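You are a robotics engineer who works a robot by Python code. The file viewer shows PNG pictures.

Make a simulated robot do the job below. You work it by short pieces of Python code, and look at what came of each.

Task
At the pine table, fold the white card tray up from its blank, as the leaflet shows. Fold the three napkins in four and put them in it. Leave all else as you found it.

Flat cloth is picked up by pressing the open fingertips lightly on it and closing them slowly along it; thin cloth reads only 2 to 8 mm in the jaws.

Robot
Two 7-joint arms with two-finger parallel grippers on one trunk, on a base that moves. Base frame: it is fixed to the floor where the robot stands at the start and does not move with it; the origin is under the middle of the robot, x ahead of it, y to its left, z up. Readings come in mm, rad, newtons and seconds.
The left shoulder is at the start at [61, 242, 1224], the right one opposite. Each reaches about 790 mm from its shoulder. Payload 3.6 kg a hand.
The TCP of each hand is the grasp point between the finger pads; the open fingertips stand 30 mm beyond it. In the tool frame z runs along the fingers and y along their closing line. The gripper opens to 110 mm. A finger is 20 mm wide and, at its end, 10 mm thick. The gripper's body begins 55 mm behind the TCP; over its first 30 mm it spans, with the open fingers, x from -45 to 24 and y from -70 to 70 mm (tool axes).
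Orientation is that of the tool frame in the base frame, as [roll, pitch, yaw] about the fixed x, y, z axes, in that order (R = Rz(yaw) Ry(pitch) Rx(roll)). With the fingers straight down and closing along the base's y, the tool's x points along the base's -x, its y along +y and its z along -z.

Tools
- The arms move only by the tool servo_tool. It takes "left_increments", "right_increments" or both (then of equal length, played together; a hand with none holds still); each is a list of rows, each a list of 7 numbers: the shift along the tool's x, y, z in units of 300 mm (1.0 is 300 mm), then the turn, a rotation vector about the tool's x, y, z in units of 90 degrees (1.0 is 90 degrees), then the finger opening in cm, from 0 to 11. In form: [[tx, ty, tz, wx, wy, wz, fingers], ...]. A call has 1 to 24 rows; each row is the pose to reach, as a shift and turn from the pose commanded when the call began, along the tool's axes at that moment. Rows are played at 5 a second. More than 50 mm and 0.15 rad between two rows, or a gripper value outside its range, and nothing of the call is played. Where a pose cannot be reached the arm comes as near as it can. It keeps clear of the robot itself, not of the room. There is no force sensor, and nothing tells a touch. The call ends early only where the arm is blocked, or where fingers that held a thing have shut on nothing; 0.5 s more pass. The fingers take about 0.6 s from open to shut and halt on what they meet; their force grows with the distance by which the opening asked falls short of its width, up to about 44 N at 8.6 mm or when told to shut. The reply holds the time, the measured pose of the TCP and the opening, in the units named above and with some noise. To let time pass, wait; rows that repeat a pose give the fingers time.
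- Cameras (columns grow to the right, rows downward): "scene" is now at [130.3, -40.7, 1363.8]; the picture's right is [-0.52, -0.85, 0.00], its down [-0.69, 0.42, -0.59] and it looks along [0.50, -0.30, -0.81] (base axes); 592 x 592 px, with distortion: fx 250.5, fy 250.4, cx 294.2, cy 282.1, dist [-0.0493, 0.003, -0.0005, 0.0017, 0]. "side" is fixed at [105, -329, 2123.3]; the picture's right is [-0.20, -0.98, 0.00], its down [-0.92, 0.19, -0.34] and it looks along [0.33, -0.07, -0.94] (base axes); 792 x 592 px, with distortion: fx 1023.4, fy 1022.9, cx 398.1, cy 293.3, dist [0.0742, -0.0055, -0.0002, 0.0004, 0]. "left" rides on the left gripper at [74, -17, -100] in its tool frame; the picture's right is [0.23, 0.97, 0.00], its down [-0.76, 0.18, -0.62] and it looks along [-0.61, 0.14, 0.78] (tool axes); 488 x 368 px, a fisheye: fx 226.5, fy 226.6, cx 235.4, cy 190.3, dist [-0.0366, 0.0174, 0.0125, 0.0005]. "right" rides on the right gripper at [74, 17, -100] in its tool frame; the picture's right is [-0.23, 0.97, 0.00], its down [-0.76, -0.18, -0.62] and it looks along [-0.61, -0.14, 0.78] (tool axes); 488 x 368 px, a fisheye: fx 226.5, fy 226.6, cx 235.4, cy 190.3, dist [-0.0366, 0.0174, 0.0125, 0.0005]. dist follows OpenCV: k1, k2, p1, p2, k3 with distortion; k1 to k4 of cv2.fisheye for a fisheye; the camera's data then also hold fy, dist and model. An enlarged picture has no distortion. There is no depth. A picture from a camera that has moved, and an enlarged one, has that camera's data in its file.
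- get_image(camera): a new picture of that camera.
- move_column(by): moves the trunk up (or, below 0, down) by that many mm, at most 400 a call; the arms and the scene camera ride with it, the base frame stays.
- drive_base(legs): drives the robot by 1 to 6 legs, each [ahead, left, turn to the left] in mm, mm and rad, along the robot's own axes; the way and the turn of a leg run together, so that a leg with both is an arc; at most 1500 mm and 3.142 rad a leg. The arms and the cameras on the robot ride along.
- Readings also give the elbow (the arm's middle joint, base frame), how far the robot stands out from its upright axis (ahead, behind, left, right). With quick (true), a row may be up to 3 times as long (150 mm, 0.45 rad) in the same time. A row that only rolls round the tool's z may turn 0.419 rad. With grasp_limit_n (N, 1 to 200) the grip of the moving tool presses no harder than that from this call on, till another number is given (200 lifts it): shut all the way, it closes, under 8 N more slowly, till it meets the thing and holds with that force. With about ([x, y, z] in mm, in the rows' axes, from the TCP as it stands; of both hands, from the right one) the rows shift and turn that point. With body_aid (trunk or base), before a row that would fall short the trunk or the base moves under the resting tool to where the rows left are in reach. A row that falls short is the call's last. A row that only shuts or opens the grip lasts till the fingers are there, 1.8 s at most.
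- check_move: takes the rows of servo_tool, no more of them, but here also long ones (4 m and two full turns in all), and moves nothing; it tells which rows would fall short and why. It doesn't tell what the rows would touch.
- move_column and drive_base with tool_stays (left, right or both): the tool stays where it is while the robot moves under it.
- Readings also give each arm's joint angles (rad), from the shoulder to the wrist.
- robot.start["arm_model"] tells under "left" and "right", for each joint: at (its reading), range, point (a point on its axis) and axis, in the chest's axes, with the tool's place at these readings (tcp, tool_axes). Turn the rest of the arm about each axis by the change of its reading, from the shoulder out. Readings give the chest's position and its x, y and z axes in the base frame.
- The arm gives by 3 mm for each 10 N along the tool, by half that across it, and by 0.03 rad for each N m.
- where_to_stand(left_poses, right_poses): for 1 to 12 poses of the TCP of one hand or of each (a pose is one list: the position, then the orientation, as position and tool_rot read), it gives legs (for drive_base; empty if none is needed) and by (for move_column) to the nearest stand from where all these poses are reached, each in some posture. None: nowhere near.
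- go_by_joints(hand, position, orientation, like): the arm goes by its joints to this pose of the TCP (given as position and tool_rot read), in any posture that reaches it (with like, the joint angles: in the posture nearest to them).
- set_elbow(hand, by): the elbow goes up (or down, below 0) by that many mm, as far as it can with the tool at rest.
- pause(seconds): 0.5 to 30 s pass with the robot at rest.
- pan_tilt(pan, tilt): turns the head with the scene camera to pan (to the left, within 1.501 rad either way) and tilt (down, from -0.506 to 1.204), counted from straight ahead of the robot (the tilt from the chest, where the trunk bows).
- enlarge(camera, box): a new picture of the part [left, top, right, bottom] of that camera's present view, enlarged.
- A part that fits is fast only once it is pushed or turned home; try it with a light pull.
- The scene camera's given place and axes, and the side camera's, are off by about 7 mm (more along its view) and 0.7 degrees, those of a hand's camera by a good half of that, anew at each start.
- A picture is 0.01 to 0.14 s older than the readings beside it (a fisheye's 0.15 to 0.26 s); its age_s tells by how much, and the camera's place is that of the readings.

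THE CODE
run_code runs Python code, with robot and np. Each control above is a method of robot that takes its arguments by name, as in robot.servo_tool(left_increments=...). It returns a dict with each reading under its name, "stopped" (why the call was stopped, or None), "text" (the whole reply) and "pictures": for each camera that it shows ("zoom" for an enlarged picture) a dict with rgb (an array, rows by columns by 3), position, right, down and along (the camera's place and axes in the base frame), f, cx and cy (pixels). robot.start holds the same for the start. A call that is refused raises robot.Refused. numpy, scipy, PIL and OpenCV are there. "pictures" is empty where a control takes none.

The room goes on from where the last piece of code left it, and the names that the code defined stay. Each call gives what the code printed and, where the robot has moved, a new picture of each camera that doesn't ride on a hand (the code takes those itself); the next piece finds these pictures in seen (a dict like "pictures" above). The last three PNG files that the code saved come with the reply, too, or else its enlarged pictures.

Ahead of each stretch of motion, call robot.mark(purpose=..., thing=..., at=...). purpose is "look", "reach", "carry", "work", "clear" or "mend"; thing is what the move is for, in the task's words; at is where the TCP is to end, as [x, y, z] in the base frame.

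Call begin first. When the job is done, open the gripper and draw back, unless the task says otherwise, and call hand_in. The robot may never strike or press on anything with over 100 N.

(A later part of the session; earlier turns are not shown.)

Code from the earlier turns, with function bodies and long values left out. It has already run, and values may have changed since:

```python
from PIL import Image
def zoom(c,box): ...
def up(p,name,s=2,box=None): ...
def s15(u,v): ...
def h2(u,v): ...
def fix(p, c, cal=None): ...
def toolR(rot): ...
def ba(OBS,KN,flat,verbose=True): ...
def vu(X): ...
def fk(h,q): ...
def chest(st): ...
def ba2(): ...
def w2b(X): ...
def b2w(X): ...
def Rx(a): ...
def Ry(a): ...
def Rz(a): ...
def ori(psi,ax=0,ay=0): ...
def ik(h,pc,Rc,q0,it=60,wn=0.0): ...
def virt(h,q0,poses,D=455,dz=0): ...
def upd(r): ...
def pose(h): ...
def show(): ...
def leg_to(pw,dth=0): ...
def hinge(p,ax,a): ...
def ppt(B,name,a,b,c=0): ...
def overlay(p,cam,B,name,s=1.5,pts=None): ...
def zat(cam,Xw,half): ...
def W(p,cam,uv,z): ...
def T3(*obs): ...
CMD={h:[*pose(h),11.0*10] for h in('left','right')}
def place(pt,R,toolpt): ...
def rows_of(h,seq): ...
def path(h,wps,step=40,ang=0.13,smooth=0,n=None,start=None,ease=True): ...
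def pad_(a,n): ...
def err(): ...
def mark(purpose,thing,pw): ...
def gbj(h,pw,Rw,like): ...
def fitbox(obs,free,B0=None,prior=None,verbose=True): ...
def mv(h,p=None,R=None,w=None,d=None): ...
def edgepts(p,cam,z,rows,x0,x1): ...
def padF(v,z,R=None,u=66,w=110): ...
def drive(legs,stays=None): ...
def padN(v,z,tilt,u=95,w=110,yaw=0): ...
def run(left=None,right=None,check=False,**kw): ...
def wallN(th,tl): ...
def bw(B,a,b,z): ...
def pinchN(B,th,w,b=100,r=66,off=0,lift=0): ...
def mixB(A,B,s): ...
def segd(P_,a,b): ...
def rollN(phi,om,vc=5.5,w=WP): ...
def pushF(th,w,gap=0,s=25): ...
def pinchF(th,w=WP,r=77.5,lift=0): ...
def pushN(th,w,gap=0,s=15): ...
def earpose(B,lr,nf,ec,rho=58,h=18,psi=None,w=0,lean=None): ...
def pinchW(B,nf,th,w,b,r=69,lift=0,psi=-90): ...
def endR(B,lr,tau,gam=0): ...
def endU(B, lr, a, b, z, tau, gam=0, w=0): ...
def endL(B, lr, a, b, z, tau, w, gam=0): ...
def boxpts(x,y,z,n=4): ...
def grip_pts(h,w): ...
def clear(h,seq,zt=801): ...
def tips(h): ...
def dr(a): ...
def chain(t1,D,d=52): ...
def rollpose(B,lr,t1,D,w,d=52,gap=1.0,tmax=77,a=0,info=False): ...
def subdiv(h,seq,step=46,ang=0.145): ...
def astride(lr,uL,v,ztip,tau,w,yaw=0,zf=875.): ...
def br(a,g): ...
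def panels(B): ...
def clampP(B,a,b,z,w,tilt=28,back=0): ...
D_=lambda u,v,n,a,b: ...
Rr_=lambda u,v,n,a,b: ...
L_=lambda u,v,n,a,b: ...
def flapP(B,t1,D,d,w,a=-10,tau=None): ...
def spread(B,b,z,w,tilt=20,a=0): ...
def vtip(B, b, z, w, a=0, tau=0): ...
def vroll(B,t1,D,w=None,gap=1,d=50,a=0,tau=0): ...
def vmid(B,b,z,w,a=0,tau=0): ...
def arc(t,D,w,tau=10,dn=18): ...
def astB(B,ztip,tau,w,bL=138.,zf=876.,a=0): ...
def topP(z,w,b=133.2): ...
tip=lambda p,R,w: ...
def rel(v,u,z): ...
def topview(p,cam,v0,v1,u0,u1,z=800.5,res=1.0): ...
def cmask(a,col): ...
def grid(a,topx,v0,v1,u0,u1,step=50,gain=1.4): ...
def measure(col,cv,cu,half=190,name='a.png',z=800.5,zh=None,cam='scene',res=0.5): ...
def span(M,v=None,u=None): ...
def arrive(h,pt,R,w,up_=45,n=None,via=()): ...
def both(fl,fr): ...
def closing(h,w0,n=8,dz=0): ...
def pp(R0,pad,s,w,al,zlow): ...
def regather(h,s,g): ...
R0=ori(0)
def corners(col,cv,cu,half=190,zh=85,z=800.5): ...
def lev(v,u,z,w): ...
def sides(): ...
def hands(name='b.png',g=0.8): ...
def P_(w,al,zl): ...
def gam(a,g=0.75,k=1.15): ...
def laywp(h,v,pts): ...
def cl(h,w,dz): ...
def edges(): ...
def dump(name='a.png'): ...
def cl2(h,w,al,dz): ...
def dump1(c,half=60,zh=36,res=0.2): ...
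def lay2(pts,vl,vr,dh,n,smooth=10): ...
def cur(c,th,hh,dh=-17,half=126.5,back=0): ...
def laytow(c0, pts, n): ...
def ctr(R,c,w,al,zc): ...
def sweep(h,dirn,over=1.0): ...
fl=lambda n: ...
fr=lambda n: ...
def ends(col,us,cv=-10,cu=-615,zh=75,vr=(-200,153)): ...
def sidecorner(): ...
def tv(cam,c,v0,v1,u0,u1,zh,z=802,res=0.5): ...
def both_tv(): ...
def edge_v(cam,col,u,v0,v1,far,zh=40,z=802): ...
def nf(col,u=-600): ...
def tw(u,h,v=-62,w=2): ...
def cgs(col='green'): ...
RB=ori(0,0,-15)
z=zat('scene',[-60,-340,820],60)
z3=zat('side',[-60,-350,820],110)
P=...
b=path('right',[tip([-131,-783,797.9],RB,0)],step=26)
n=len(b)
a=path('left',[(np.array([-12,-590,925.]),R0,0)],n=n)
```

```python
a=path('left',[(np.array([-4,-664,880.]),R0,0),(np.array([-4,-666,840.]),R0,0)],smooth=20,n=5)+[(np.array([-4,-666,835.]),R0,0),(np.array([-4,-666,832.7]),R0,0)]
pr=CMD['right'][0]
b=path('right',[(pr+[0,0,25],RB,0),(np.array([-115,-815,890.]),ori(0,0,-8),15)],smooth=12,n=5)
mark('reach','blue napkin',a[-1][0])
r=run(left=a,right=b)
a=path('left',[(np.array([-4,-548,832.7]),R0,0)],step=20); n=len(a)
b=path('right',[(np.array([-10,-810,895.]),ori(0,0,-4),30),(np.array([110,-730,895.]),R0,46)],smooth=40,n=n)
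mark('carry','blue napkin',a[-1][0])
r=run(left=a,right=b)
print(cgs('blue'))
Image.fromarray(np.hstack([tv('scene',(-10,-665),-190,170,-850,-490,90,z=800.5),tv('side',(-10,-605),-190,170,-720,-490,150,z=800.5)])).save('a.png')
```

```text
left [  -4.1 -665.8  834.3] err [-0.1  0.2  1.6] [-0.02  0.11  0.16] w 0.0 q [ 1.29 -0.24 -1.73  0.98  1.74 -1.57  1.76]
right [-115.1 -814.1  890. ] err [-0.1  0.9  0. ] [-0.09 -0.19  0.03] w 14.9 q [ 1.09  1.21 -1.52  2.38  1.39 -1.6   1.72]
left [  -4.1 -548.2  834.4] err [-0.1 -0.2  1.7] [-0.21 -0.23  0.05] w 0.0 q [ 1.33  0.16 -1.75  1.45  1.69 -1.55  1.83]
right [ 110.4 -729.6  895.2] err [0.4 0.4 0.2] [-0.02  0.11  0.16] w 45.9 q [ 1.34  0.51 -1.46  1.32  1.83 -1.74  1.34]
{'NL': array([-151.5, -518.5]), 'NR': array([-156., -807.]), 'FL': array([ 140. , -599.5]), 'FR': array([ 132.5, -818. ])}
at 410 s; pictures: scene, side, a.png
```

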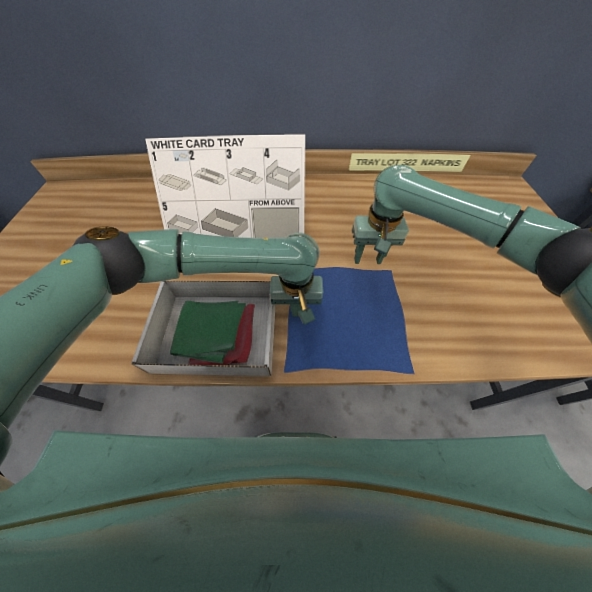

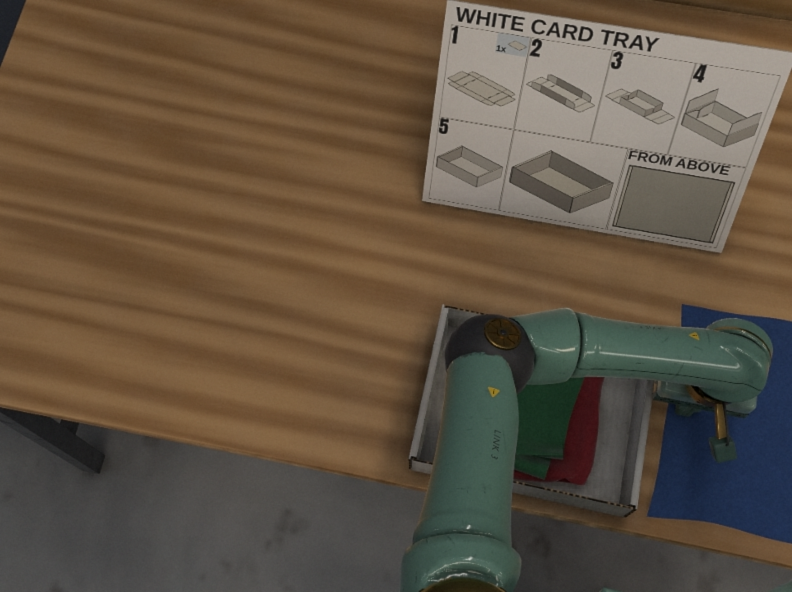

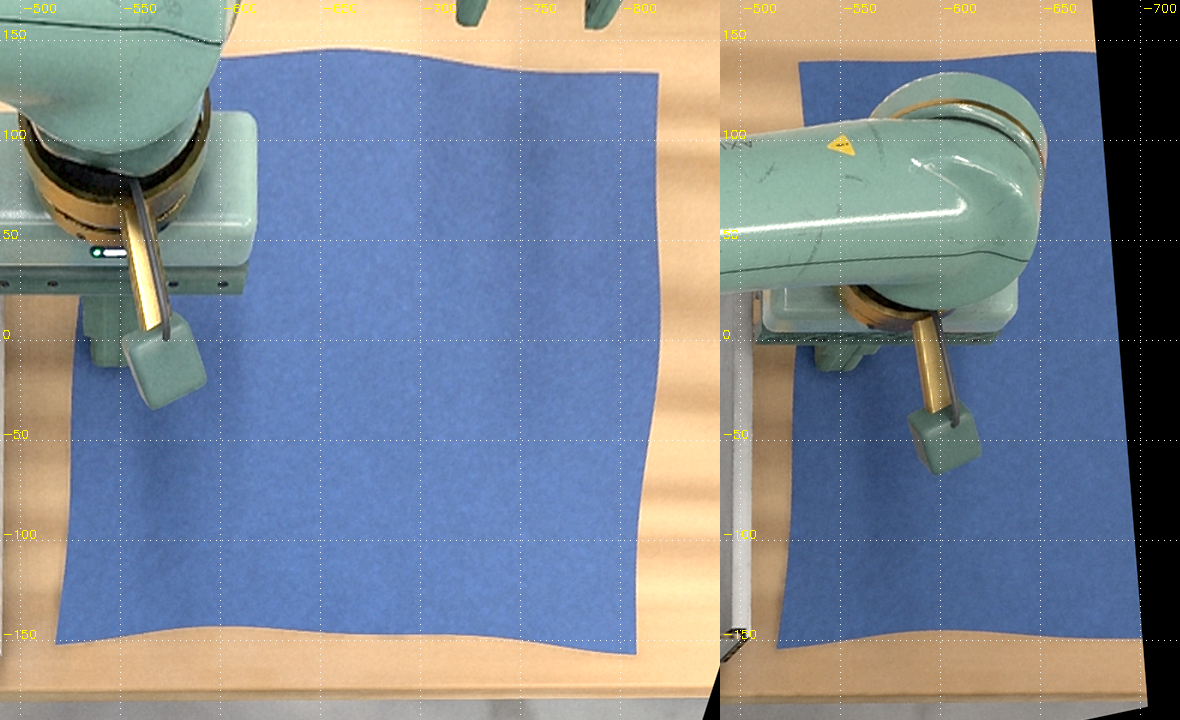

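```python
RL=ori(-1.9); RR=ori(-1.9); cL=np.array([-126.5,-664.8]); cR=np.array([117,-671.2])
l1,l2,l3=[ctr(RL,cL,46,0.15,804.4+d) for d in (7,1,-2.8)]
r1,r2,r3=[ctr(RR,cR,46,-1.1,799.3+d) for d in (7,1,-2.7)]
pl=CMD['left'][0]
fl=lambda n:path('left',[(pl+[-3,-3,30],R0,0),(l1[0]+[8,8,28],RL,46),l1],smooth=18,n=n)
fr=lambda n:path('right',[(r1[0]+[0,0,30],r1[1],46),r1],smooth=20,n=n)
a,b=both(fl,fr)
mark('reach','blue napkin',l3[0])
r=run(left=a+[l2,l3],right=b+[r2,r3],grasp_limit_n=7.5)
c0=cgs('blue'); print(c0)
mark('work','blue napkin',l3[0])
r=run(left=[mv('left',w=w) for w in (41,36,31)],right=[mv('right',w=w) for w in (41,36,31)])
c1=cgs('blue'); print({k:c1[k]-c0[k] for k in c1})
Image.fromarray(np.hstack([tv('scene',(-10,-665),-190,170,-850,-490,90,z=800.5),tv('side',(-10,-605),-190,170,-720,-490,150,z=800.5)])).save('a.png'); hands()
```

```text
left [-126.6 -664.7  833.9] err [-0.1  0.2  2.3] [-0.25 -0.28 -0.17] w 45.9 q [ 1.3  -0.18 -1.86  1.48  1.66 -1.59  2.2 ]
right [ 117.4 -669.9  828.9] err [0.4 0.7 2.3] [ 0.14 -0.29  0.06] w 45.9 q [ 1.25  0.28 -1.48  1.06  1.68 -1.6   1.31]
{'NL': array([-151.5, -518.5]), 'NR': array([-155.5, -807. ]), 'FL': array([ 139.5, -529.5]), 'FR': array([ 133., -817.])}
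left [-127.2 -665.3  833.9] err [-0.7 -0.4  2.3] [-0.14 -0.28 -0.17] w 29.0 q [ 1.3  -0.18 -1.86  1.48  1.67 -1.6   2.2 ]
right [ 117.5 -669.4  828.9] err [0.5 1.2 2.3] [ 0.19 -0.41 -0.17] w 29.4 q [ 1.25  0.28 -1.48  1.06  1.68 -1.6   1.31]
{'NL': array([-1. , -8.5]), 'NR': array([-1.,  8.]), 'FL': array([-1. , -7.5]), 'FR': array([1., 8.])}
at 415 s; pictures: scene, side, a.png, b.png
```

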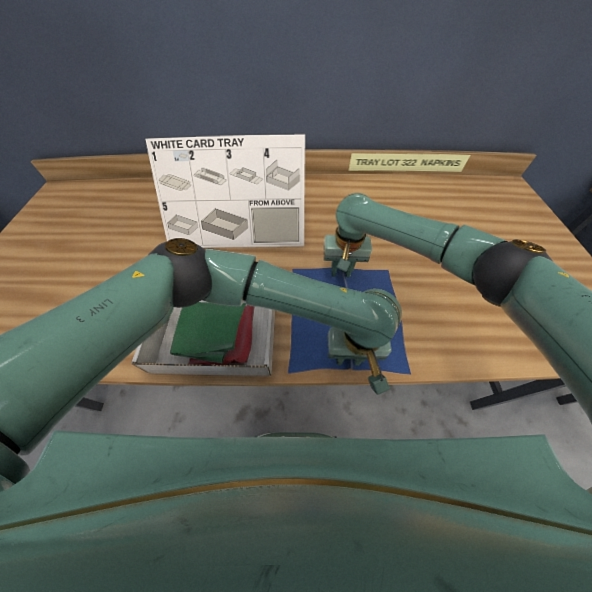

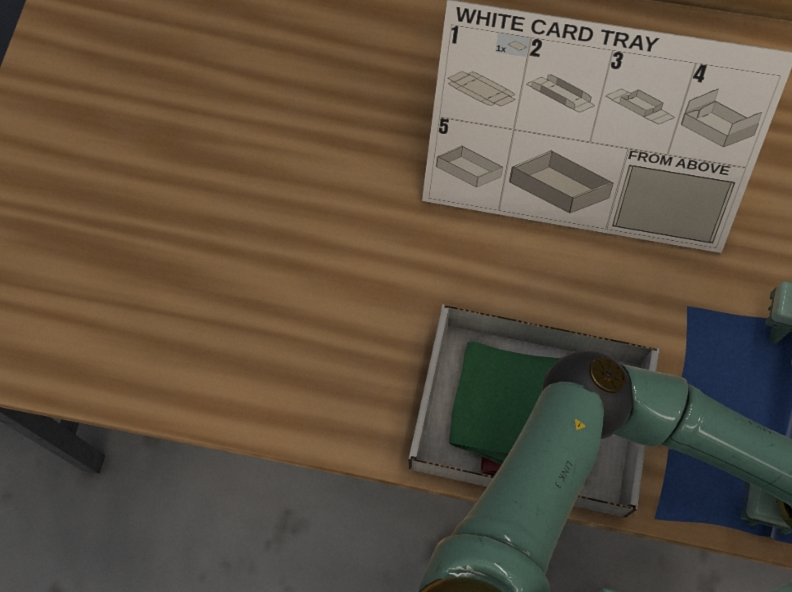

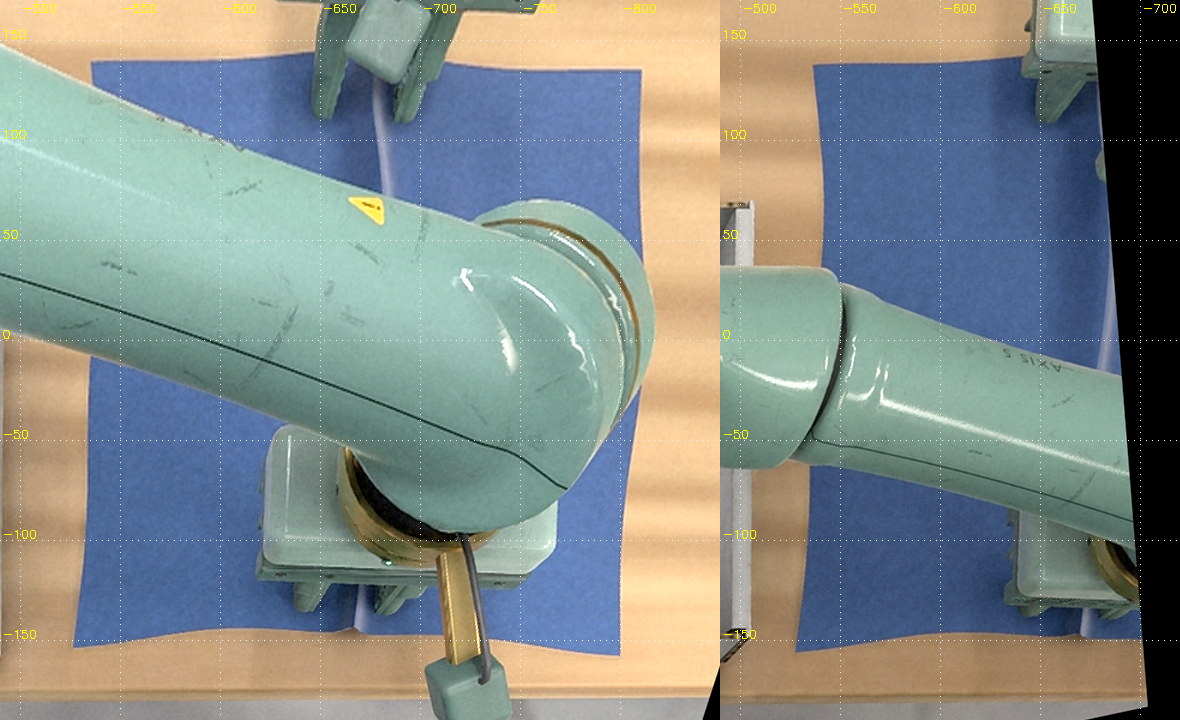

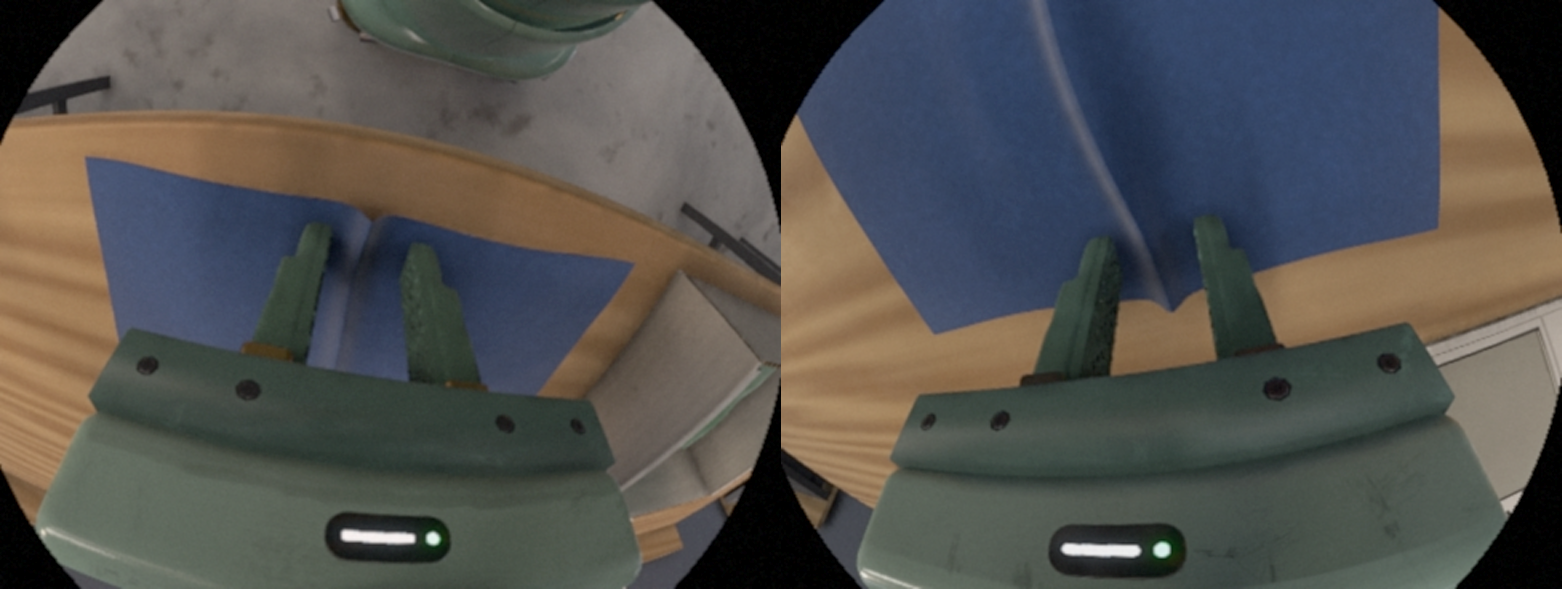

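```python
r=run(left=[mv('left',w=w) for w in (24,17,10)],right=[mv('right',w=w) for w in (24,17,10)])
r=run(left=[mv('left',w=0)]*2,right=[mv('right',w=0)]*2,grasp_limit_n=20)
c1=cgs('blue'); print({k:c1[k]-c0[k] for k in c1}); hands()
```

```text
left [-127.4 -664.9  833.9] err [-0.9  0.   2.3] [-0.42 -0.27 -0.29] w 8.9 q [ 1.3  -0.18 -1.86  1.48  1.66 -1.59  2.2 ]
right [ 117.6 -669.2  828.9] err [0.6 1.4 2.3] [ 0.32 -0.18  0.11] w 7.6 q [ 1.25  0.28 -1.48  1.05  1.68 -1.61  1.3 ]
left [-127.2 -665.7  833.9] err [-0.7 -0.8  2.3] [-0.06 -0.17  0.23] w 2.0 q [ 1.3  -0.18 -1.86  1.48  1.67 -1.6   2.21]
right [ 117.8 -669.6  828.9] err [0.8 1.  2.3] [ 0.09 -0.   -0.29] w 2.0 q [ 1.25  0.28 -1.48  1.04  1.69 -1.61  1.31]
{'NL': array([ -0.5, -14.5]), 'NR': array([-1. , 20.5]), 'FL': array([ -0.5, -17. ]), 'FR': array([ 0.5, 18.5])}
at 419 s; pictures: scene, side, b.png
```

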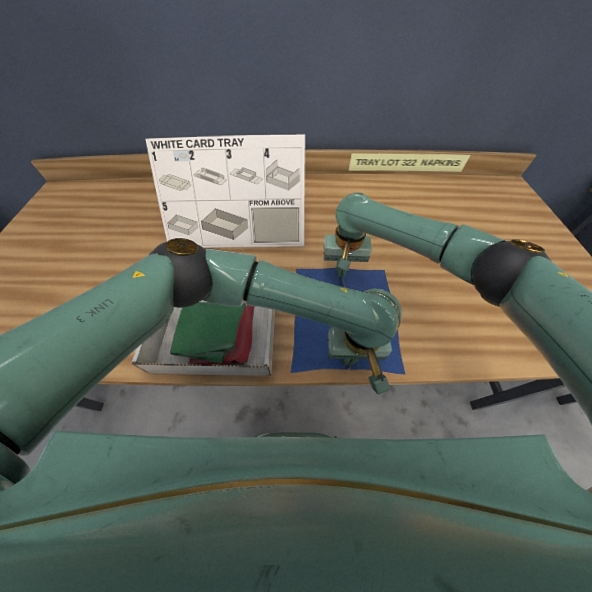

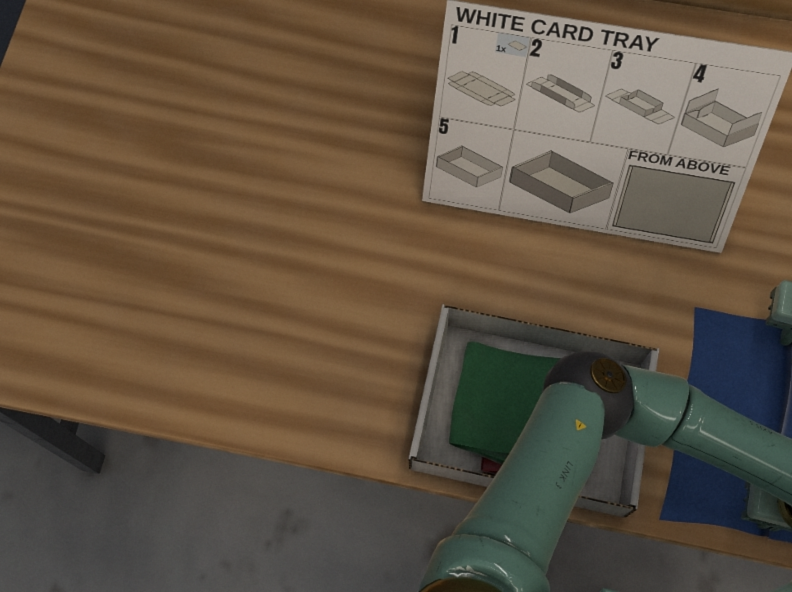

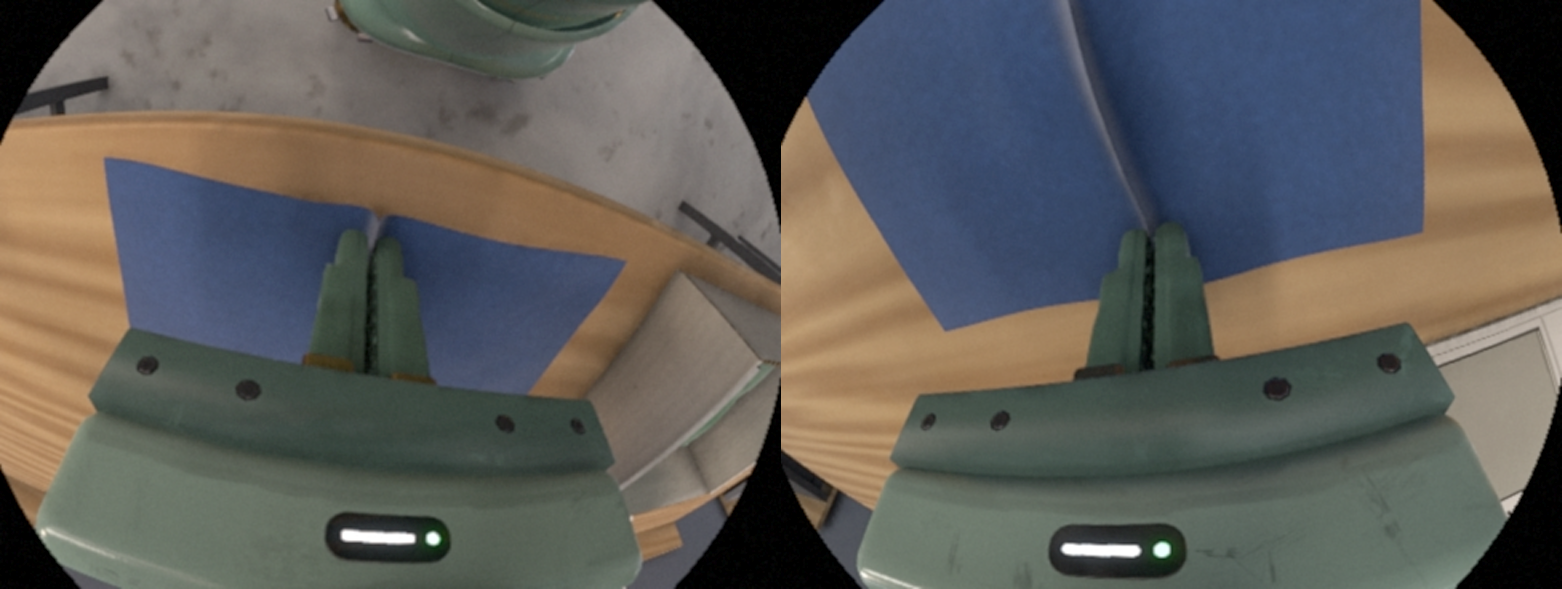

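```python
a=path('left',[(np.array([-126.5,-714,986.]),R0,0)],n=7); b=path('right',[(np.array([117,-712,981.]),R0,0)],n=7)
mark('work','blue napkin',a[-1][0])
r=run(left=a,right=b)
z=zat('scene',[-10,-700,870],85); Image.fromarray(gam(z['rgb'])).save('a.png'); hands()
```

```text
left [-126.6 -713.2  986.9] err [-0.1  0.8  0.9] [-0.21  0.17 -0.24] w 2.0 q [ 1.61 -0.31 -1.66  1.48  2.07 -1.81  2.36]
right [ 117.2 -711.   981.3] err [0.2 1.  0.3] [-0.21  0.11 -0.18] w 2.0 q [ 1.5   0.5  -1.44  1.37  2.02 -1.93  1.49]
at 421 s; pictures: scene, side, a.png, b.png
```

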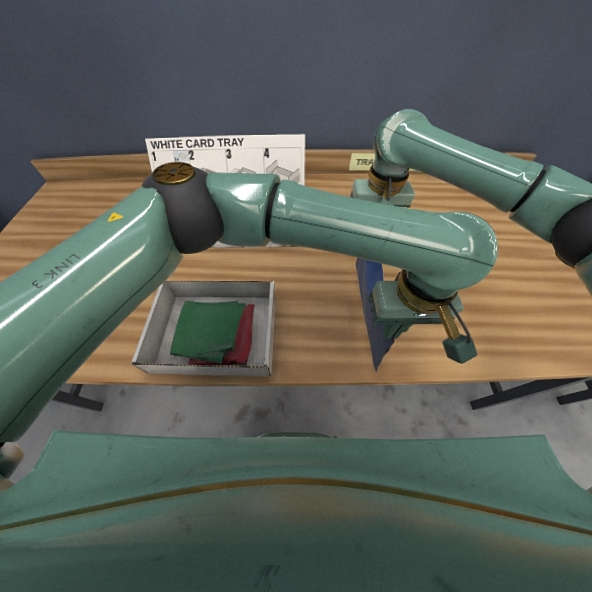

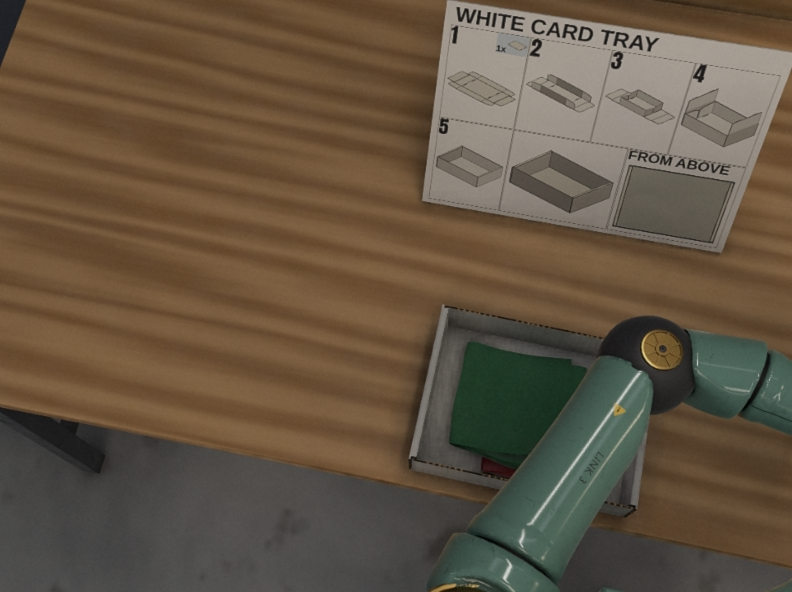

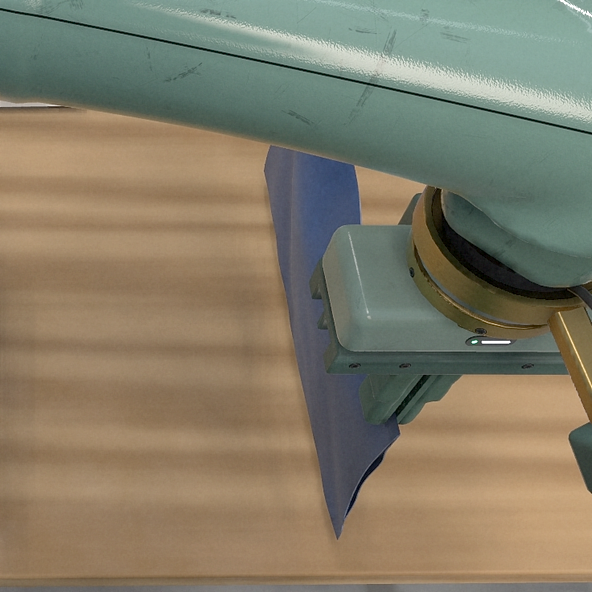

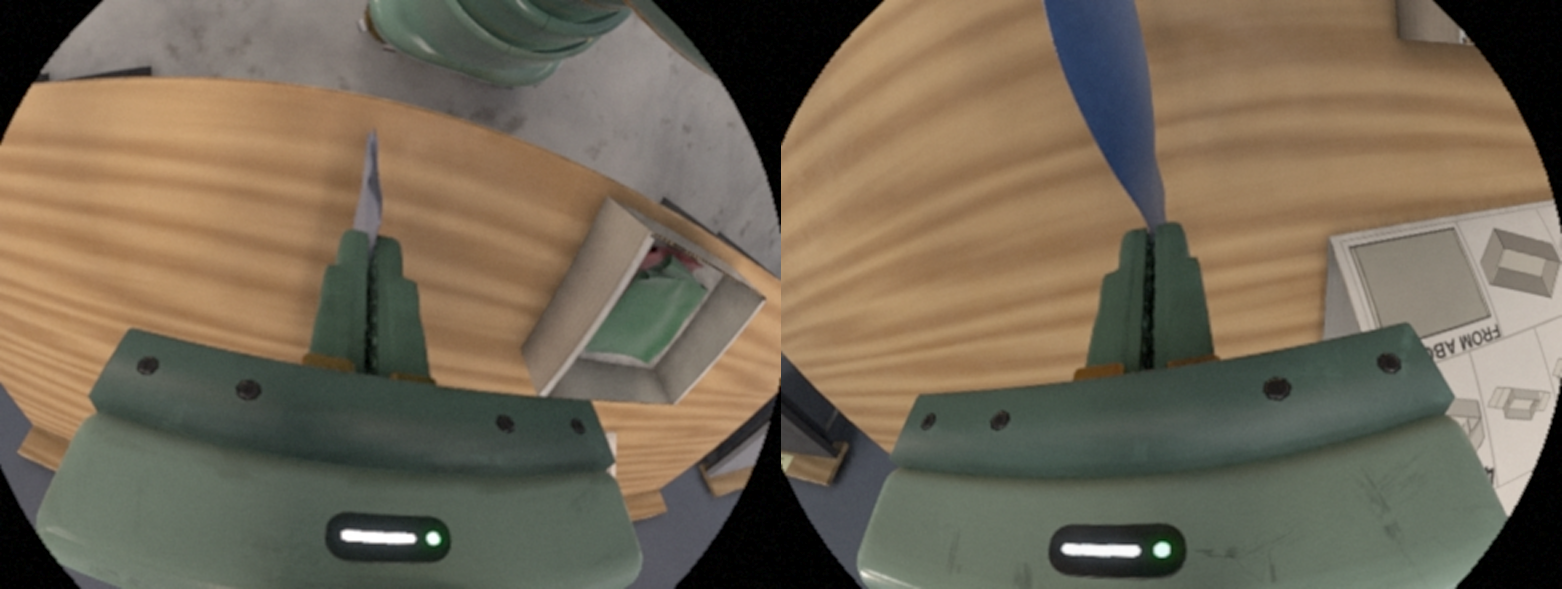

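```python
pts=[(-713,141),(-690,120),(-580,14),(-558,5)]
a=path('left',laywp('left',-126.5,pts),smooth=10,n=11); b=path('right',laywp('right',117,[(u+2,h) for u,h in pts]),smooth=10,n=11)
mark('work','blue napkin',a[-1][0])
r=run(left=a,right=b)
Image.fromarray(both_tv()).save('a.png'); hands()
```

```text
left [-126.4 -557.7  839.5] err [0.1 0.3 0.1] [0.09 0.11 0.1 ] w 2.0 q [ 1.34  0.16 -1.88  1.86  1.6  -1.6   2.29]
right [ 117.5 -555.1  834.1] err [ 0.5  0.9 -0.1] [ 0.09 -0.11  0.05] w 2.0 q [ 1.27 -0.05 -1.48  0.74  1.67 -1.6   1.3 ]
at 424 s; pictures: scene, side, a.png, b.png
```

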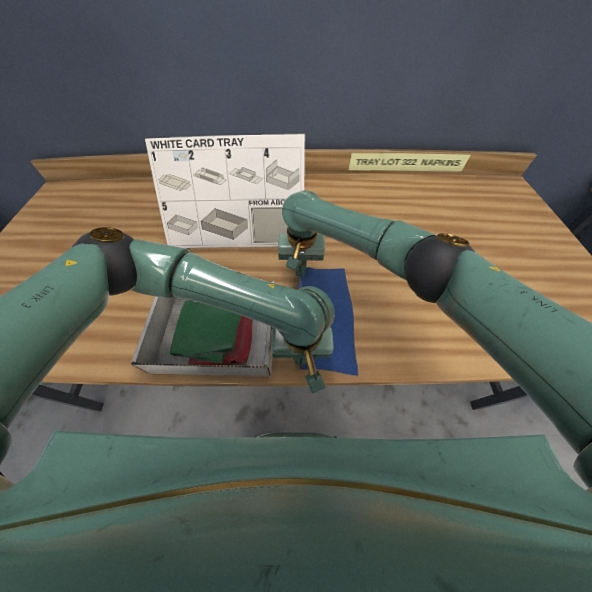

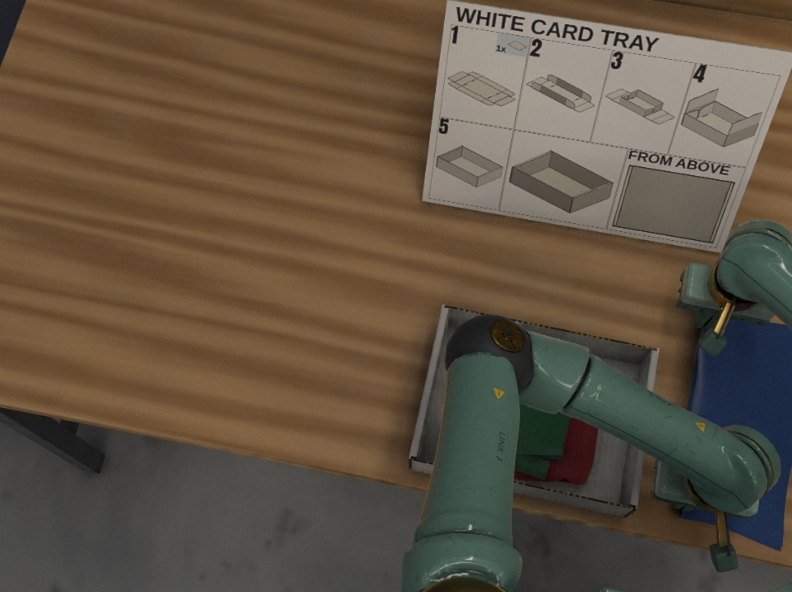

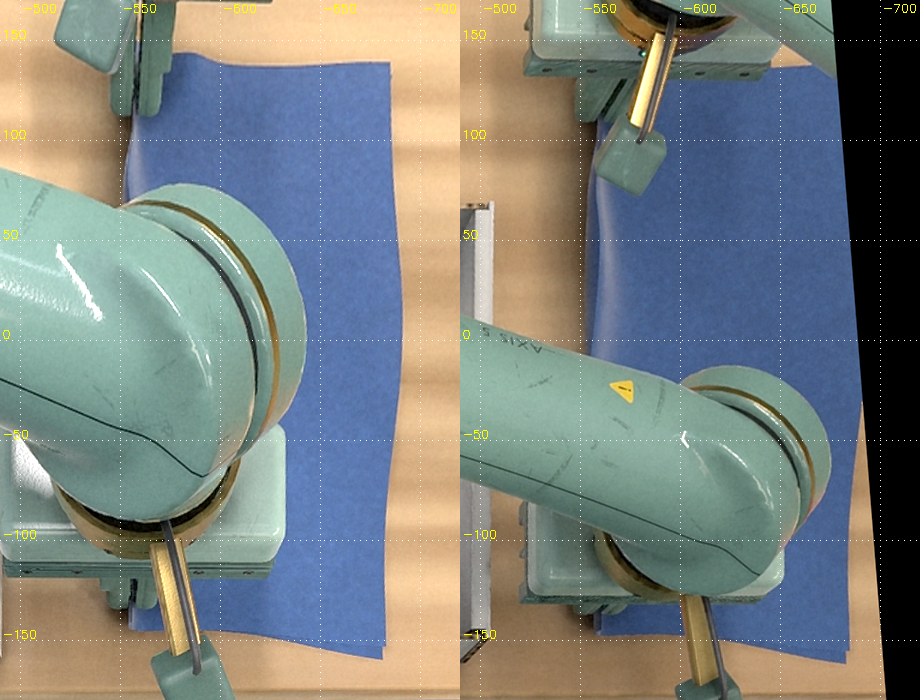

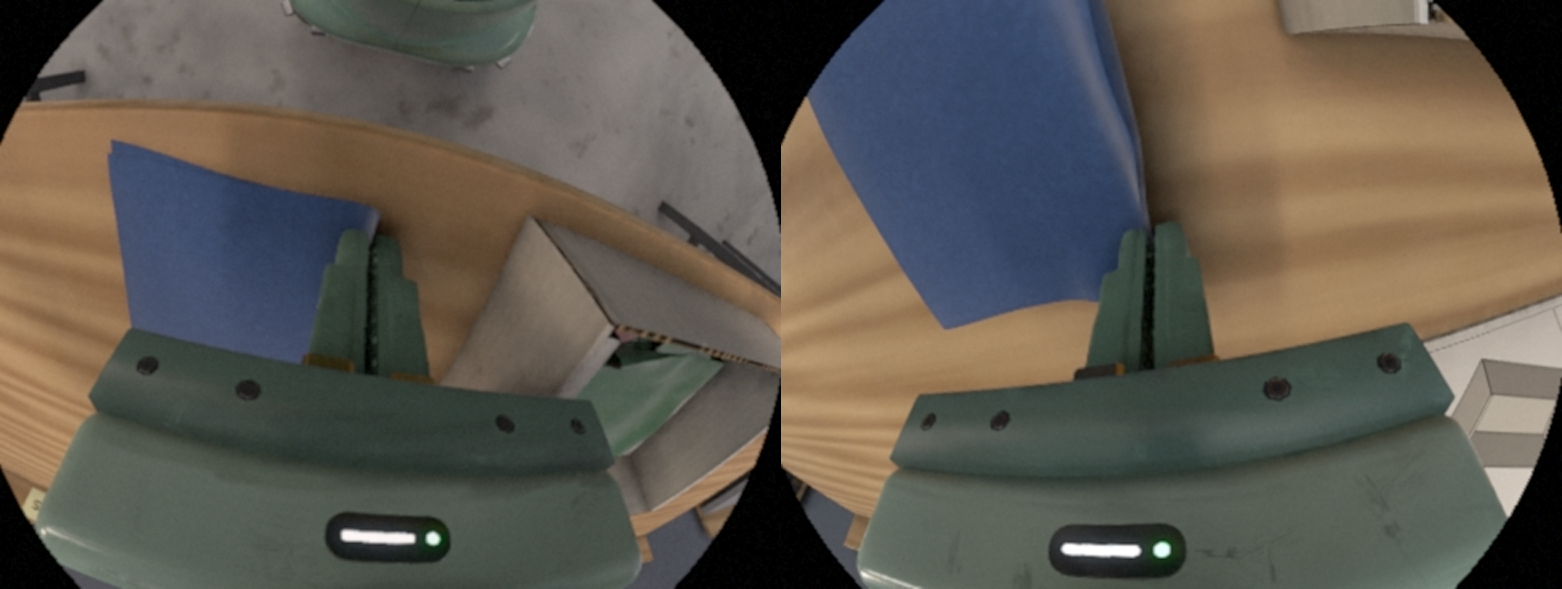

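```python
sl=sweep('left',[0,1]); sr=sweep('right',[0,1])
mark('work','blue napkin',sl[-1][0])
r=run(left=sl,right=sr)
pl=CMD['left'][0]; pr=CMD['right'][0]
wl=[(pl+[0,0,35],R0,20),(np.array([-60,-560,930.]),ori(-45),55)]
wr=[(pr+[0,0,40],R0,14),(np.array([100,-660,935.]),R0,30),(np.array([20,-830,980.]),R0,60)]
a,b=both(lambda n:path('left',wl,smooth=20,n=n),lambda n:path('right',wr,smooth=30,n=n))
mark('clear','blue napkin',wl[-1][0])
r=run(left=a,right=b)
print(cgs('blue'))
for u in (-550,-570,-590,-610,-630,-650,-670): print(u, nf('blue',u))
Image.fromarray(both_tv()).save('a.png'); hands()
```

```text
left [-126.9 -533.6  835. ] err [-0.4  0.4 -0.1] [0.09 0.11 0.05] w 13.9 q [ 1.33  0.23 -1.9   1.92  1.57 -1.59  2.27]
right [ 117.5 -531.7  831.4] err [0.5 0.3 1.5] [-0.02 -0.17  0.05] w 13.9 q [ 1.26 -0.17 -1.47  0.59  1.66 -1.57  1.24]
left [ -59.4 -560.3  930.3] err [ 0.6 -0.3  0.3] [0.15 0.02 0.18] w 55.1 q [ 1.49  0.19 -1.7   1.79  1.89 -1.75  1.39]
right [  19.5 -829.5  979.9] err [-0.5  0.5 -0.1] [ 0.09 -0.11 -0.12] w 60.1 q [ 1.43  0.99 -1.42  1.88  2.02 -1.88  1.48]
{'NL': array([-142.5, -538.5]), 'NR': array([-157. , -679.5]), 'FL': array([ 138. , -636.5]), 'FR': array([ 140. , -679.5])}
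-550 (np.float64(-147.0), np.float64(142.2))
-570 (np.float64(-147.0), np.float64(140.5))
-590 (np.float64(-146.8), np.float64(138.0))
-610 (np.float64(-148.0), np.float64(136.0))
-630 (np.float64(-151.0), np.float64(136.0))
-650 (np.float64(-155.0), np.float64(137.0))
-670 (np.float64(-158.8), np.float64(138.2))
at 428 s; pictures: scene, side, a.png, b.png
```

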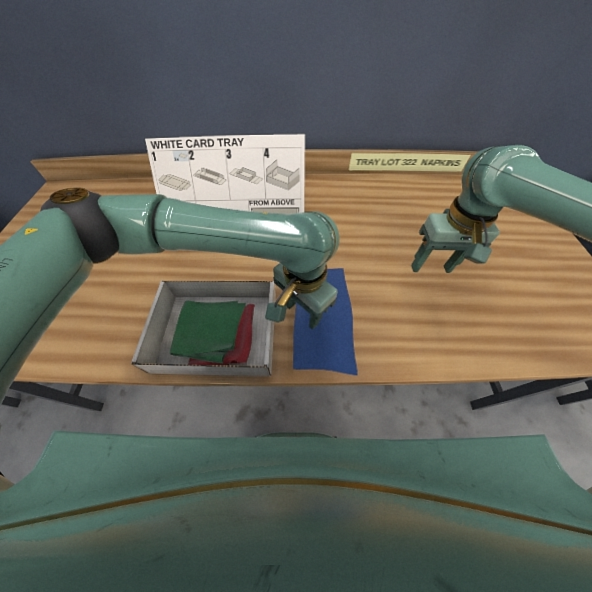

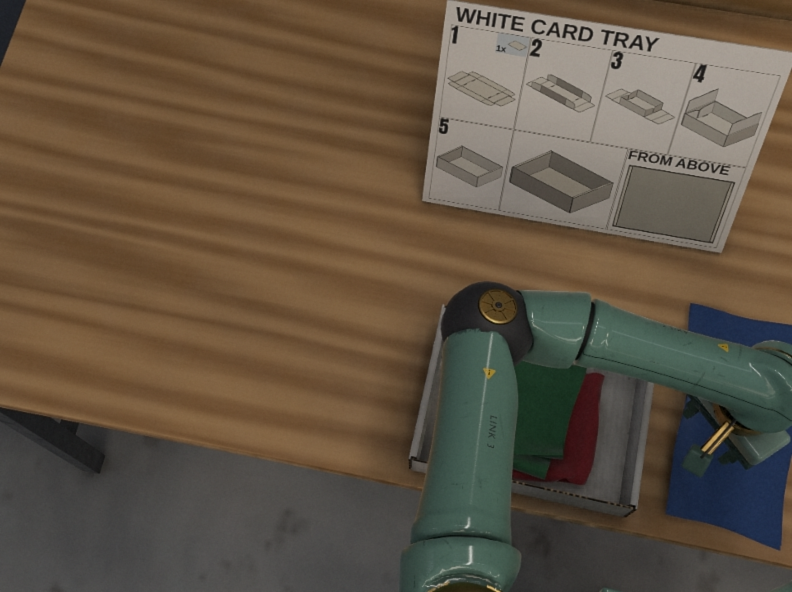

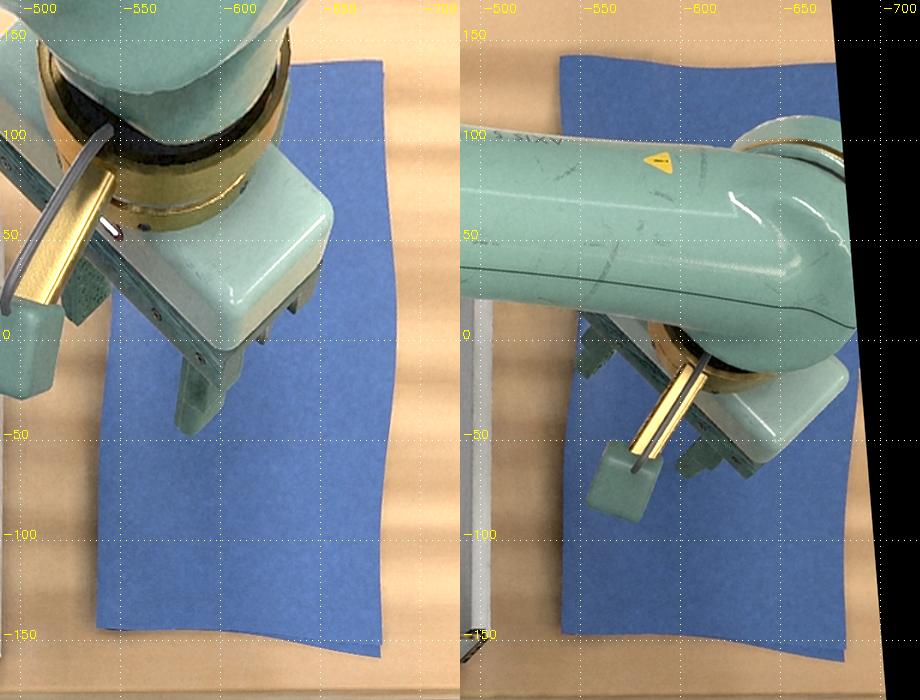

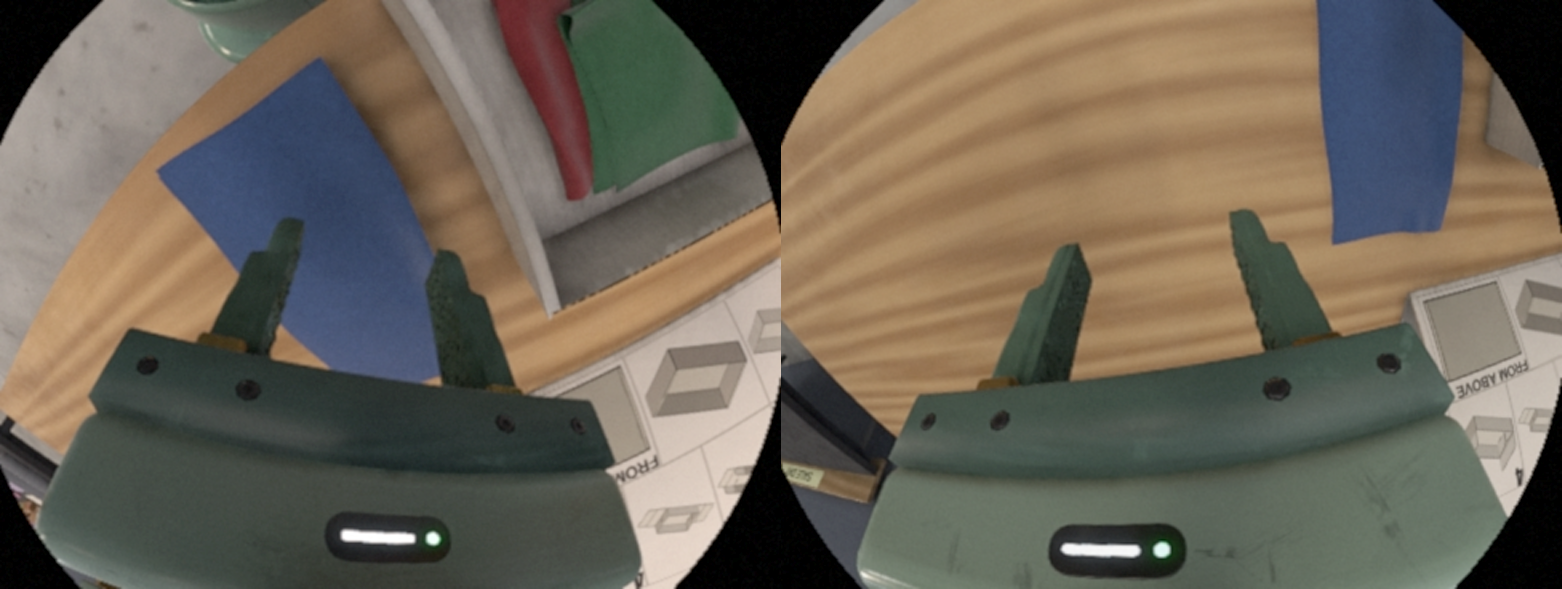

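```python
R2=ori(-89.0); c2=np.array([-6,-611.])
w1,w2,w3=[ctr(R2,c2,66,0.1,805.6+d) for d in (6,1,-2.9)]
s=path('left',[(w1[0]+[0,0,35],R2,66),w1],smooth=25,ang=0.14)+[w2,w3]
mark('reach','blue napkin',w3[0])
r=run(left=s,grasp_limit_n=7.5)
print(nf('blue',-560),nf('blue',-600),nf('blue',-650))
mark('work','blue napkin',w3[0])
r=run(left=[mv('left',w=w) for w in (61,56,51,46)])
print(nf('blue',-560),nf('blue',-600),nf('blue',-650))
Image.fromarray(both_tv()).save('a.png'); hands()
```

```text
left [  -5.8 -610.8  834.5] err [0.2 0.2 1.8] [ 0.   -0.22 -0.16] w 65.7 q [ 1.24 -0.03 -1.63  1.25  1.65 -1.67  0.29]
right [  19.5 -829.4  979.5] err [-0.5  0.6 -0.5] [ 0.03 -0.11 -0.12] w 60.1 q [ 1.43  0.99 -1.42  1.88  2.02 -1.88  1.48]
(np.float64(-146.0), np.float64(140.5)) (np.float64(-146.0), np.float64(135.5)) (np.float64(-154.0), np.float64(136.0))
left [  -5.9 -610.9  834.6] err [0.1 0.1 1.9] [-0.23  0.01 -0.16] w 44.6 q [ 1.24 -0.03 -1.63  1.25  1.66 -1.67  0.28]
right [  19.3 -829.2  979.8] err [-0.7  0.8 -0.2] [ 0.03 -0.11 -0.12] w 60.1 q [ 1.43  0.99 -1.42  1.88  2.02 -1.89  1.48]
(np.float64(-137.0), np.float64(131.0)) (np.float64(-137.0), np.float64(126.0)) (np.float64(-144.8), np.float64(126.0))
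at 437 s; pictures: scene, side, a.png, b.png
```

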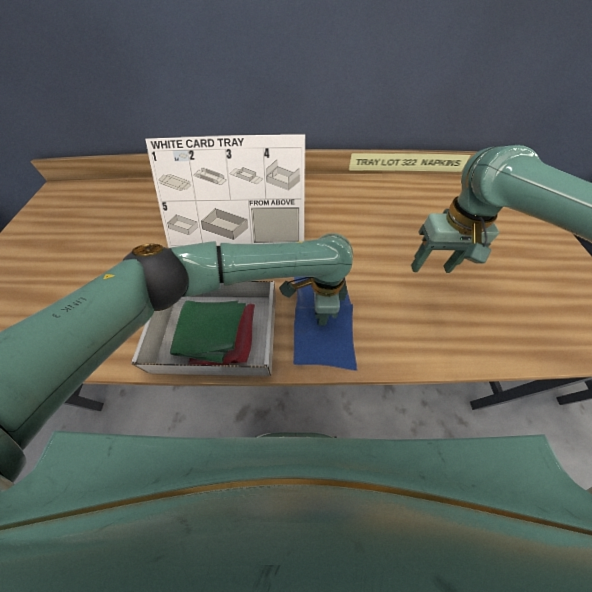

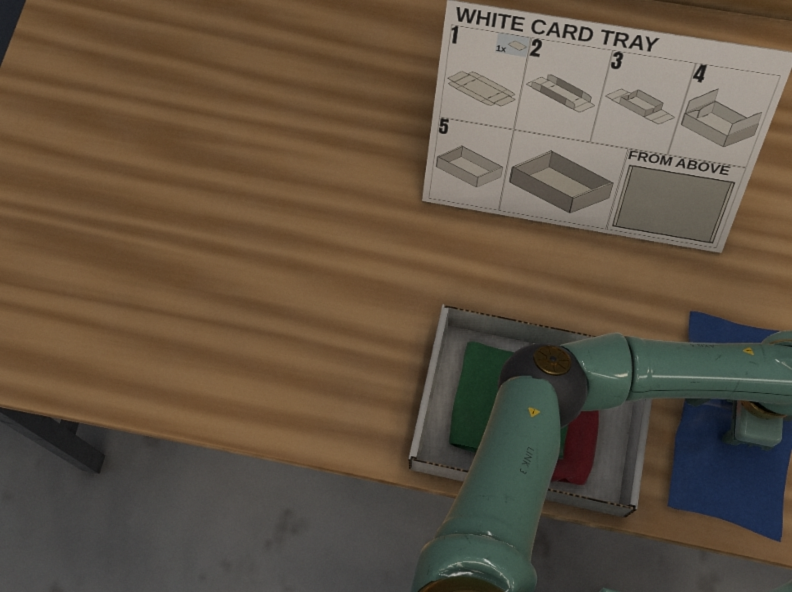

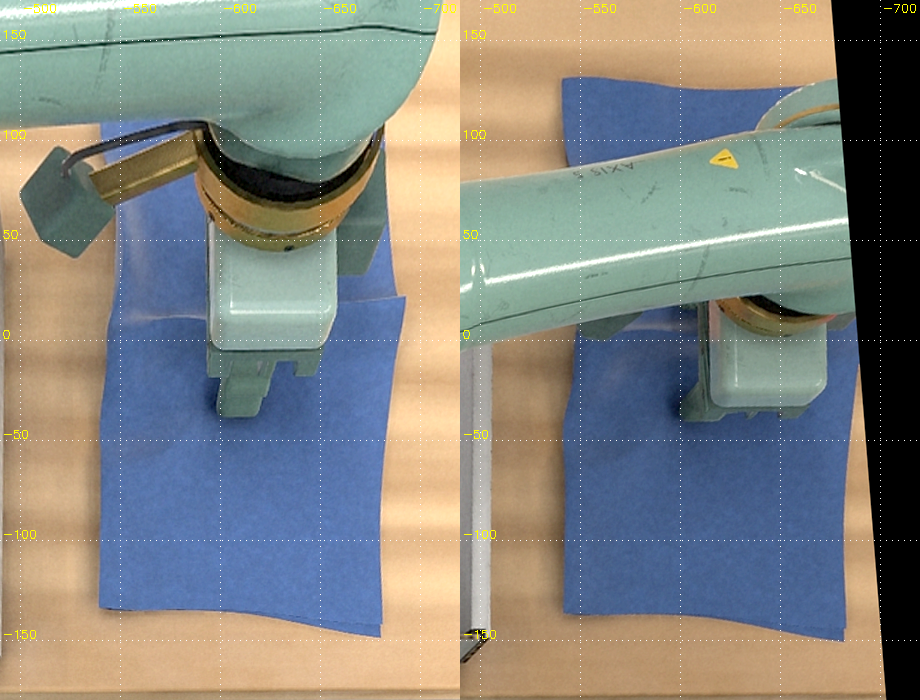

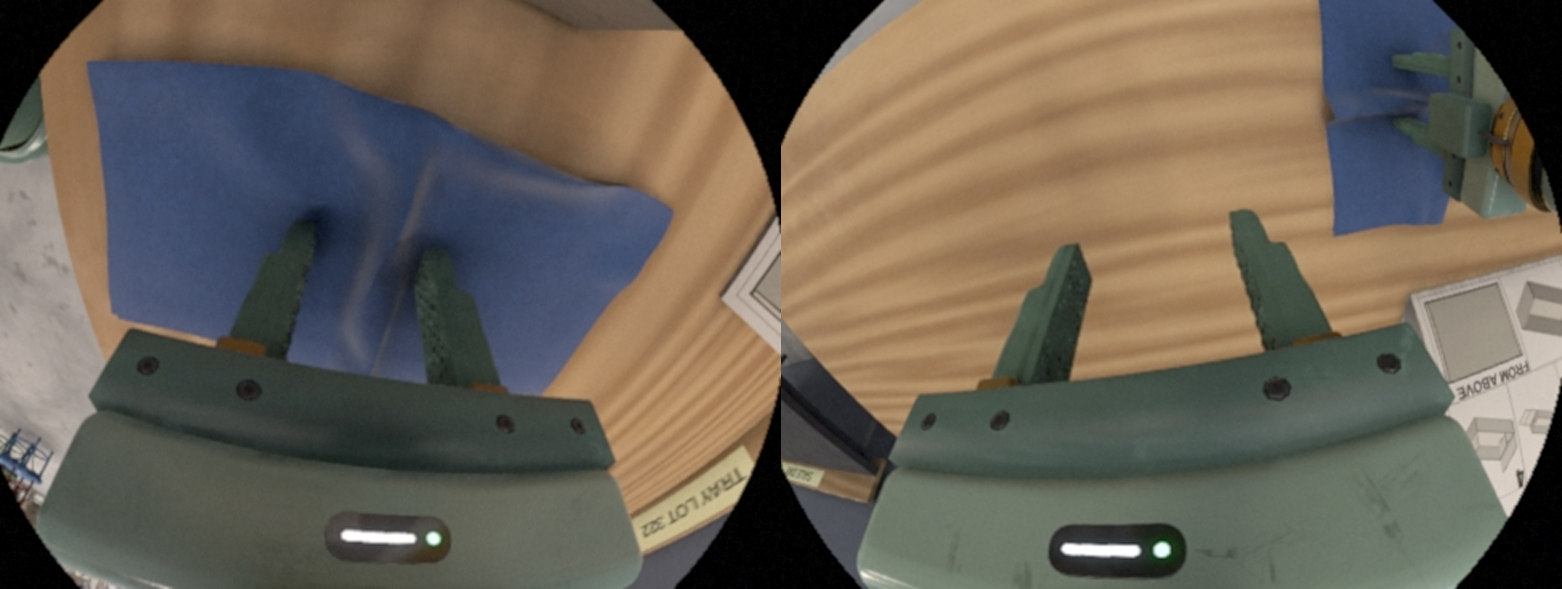

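```python
p3=CMD['left'][0]+[0,0,-0.4]
r=run(left=[mv('left',p=p3,w=w) for w in (40,34,28,22,16)])
print(nf('blue',-560),nf('blue',-600),nf('blue',-650))
Image.fromarray(both_tv()).save('a.png'); hands()
```

```text
left [  -5.6 -610.9  834.5] err [0.5 0.1 2.2] [-0.22 -0.28  0.07] w 15.8 q [ 1.24 -0.03 -1.63  1.25  1.65 -1.67  0.29]
right [  19.5 -829.3  979.6] err [-0.5  0.7 -0.4] [ 0.03 -0.11 -0.12] w 60.1 q [ 1.43  0.99 -1.42  1.88  2.02 -1.89  1.48]
(np.float64(-126.8), np.float64(116.5)) (np.float64(-128.2), np.float64(112.2)) (np.float64(-136.5), None)
at 440 s; pictures: scene, side, a.png, b.png
```

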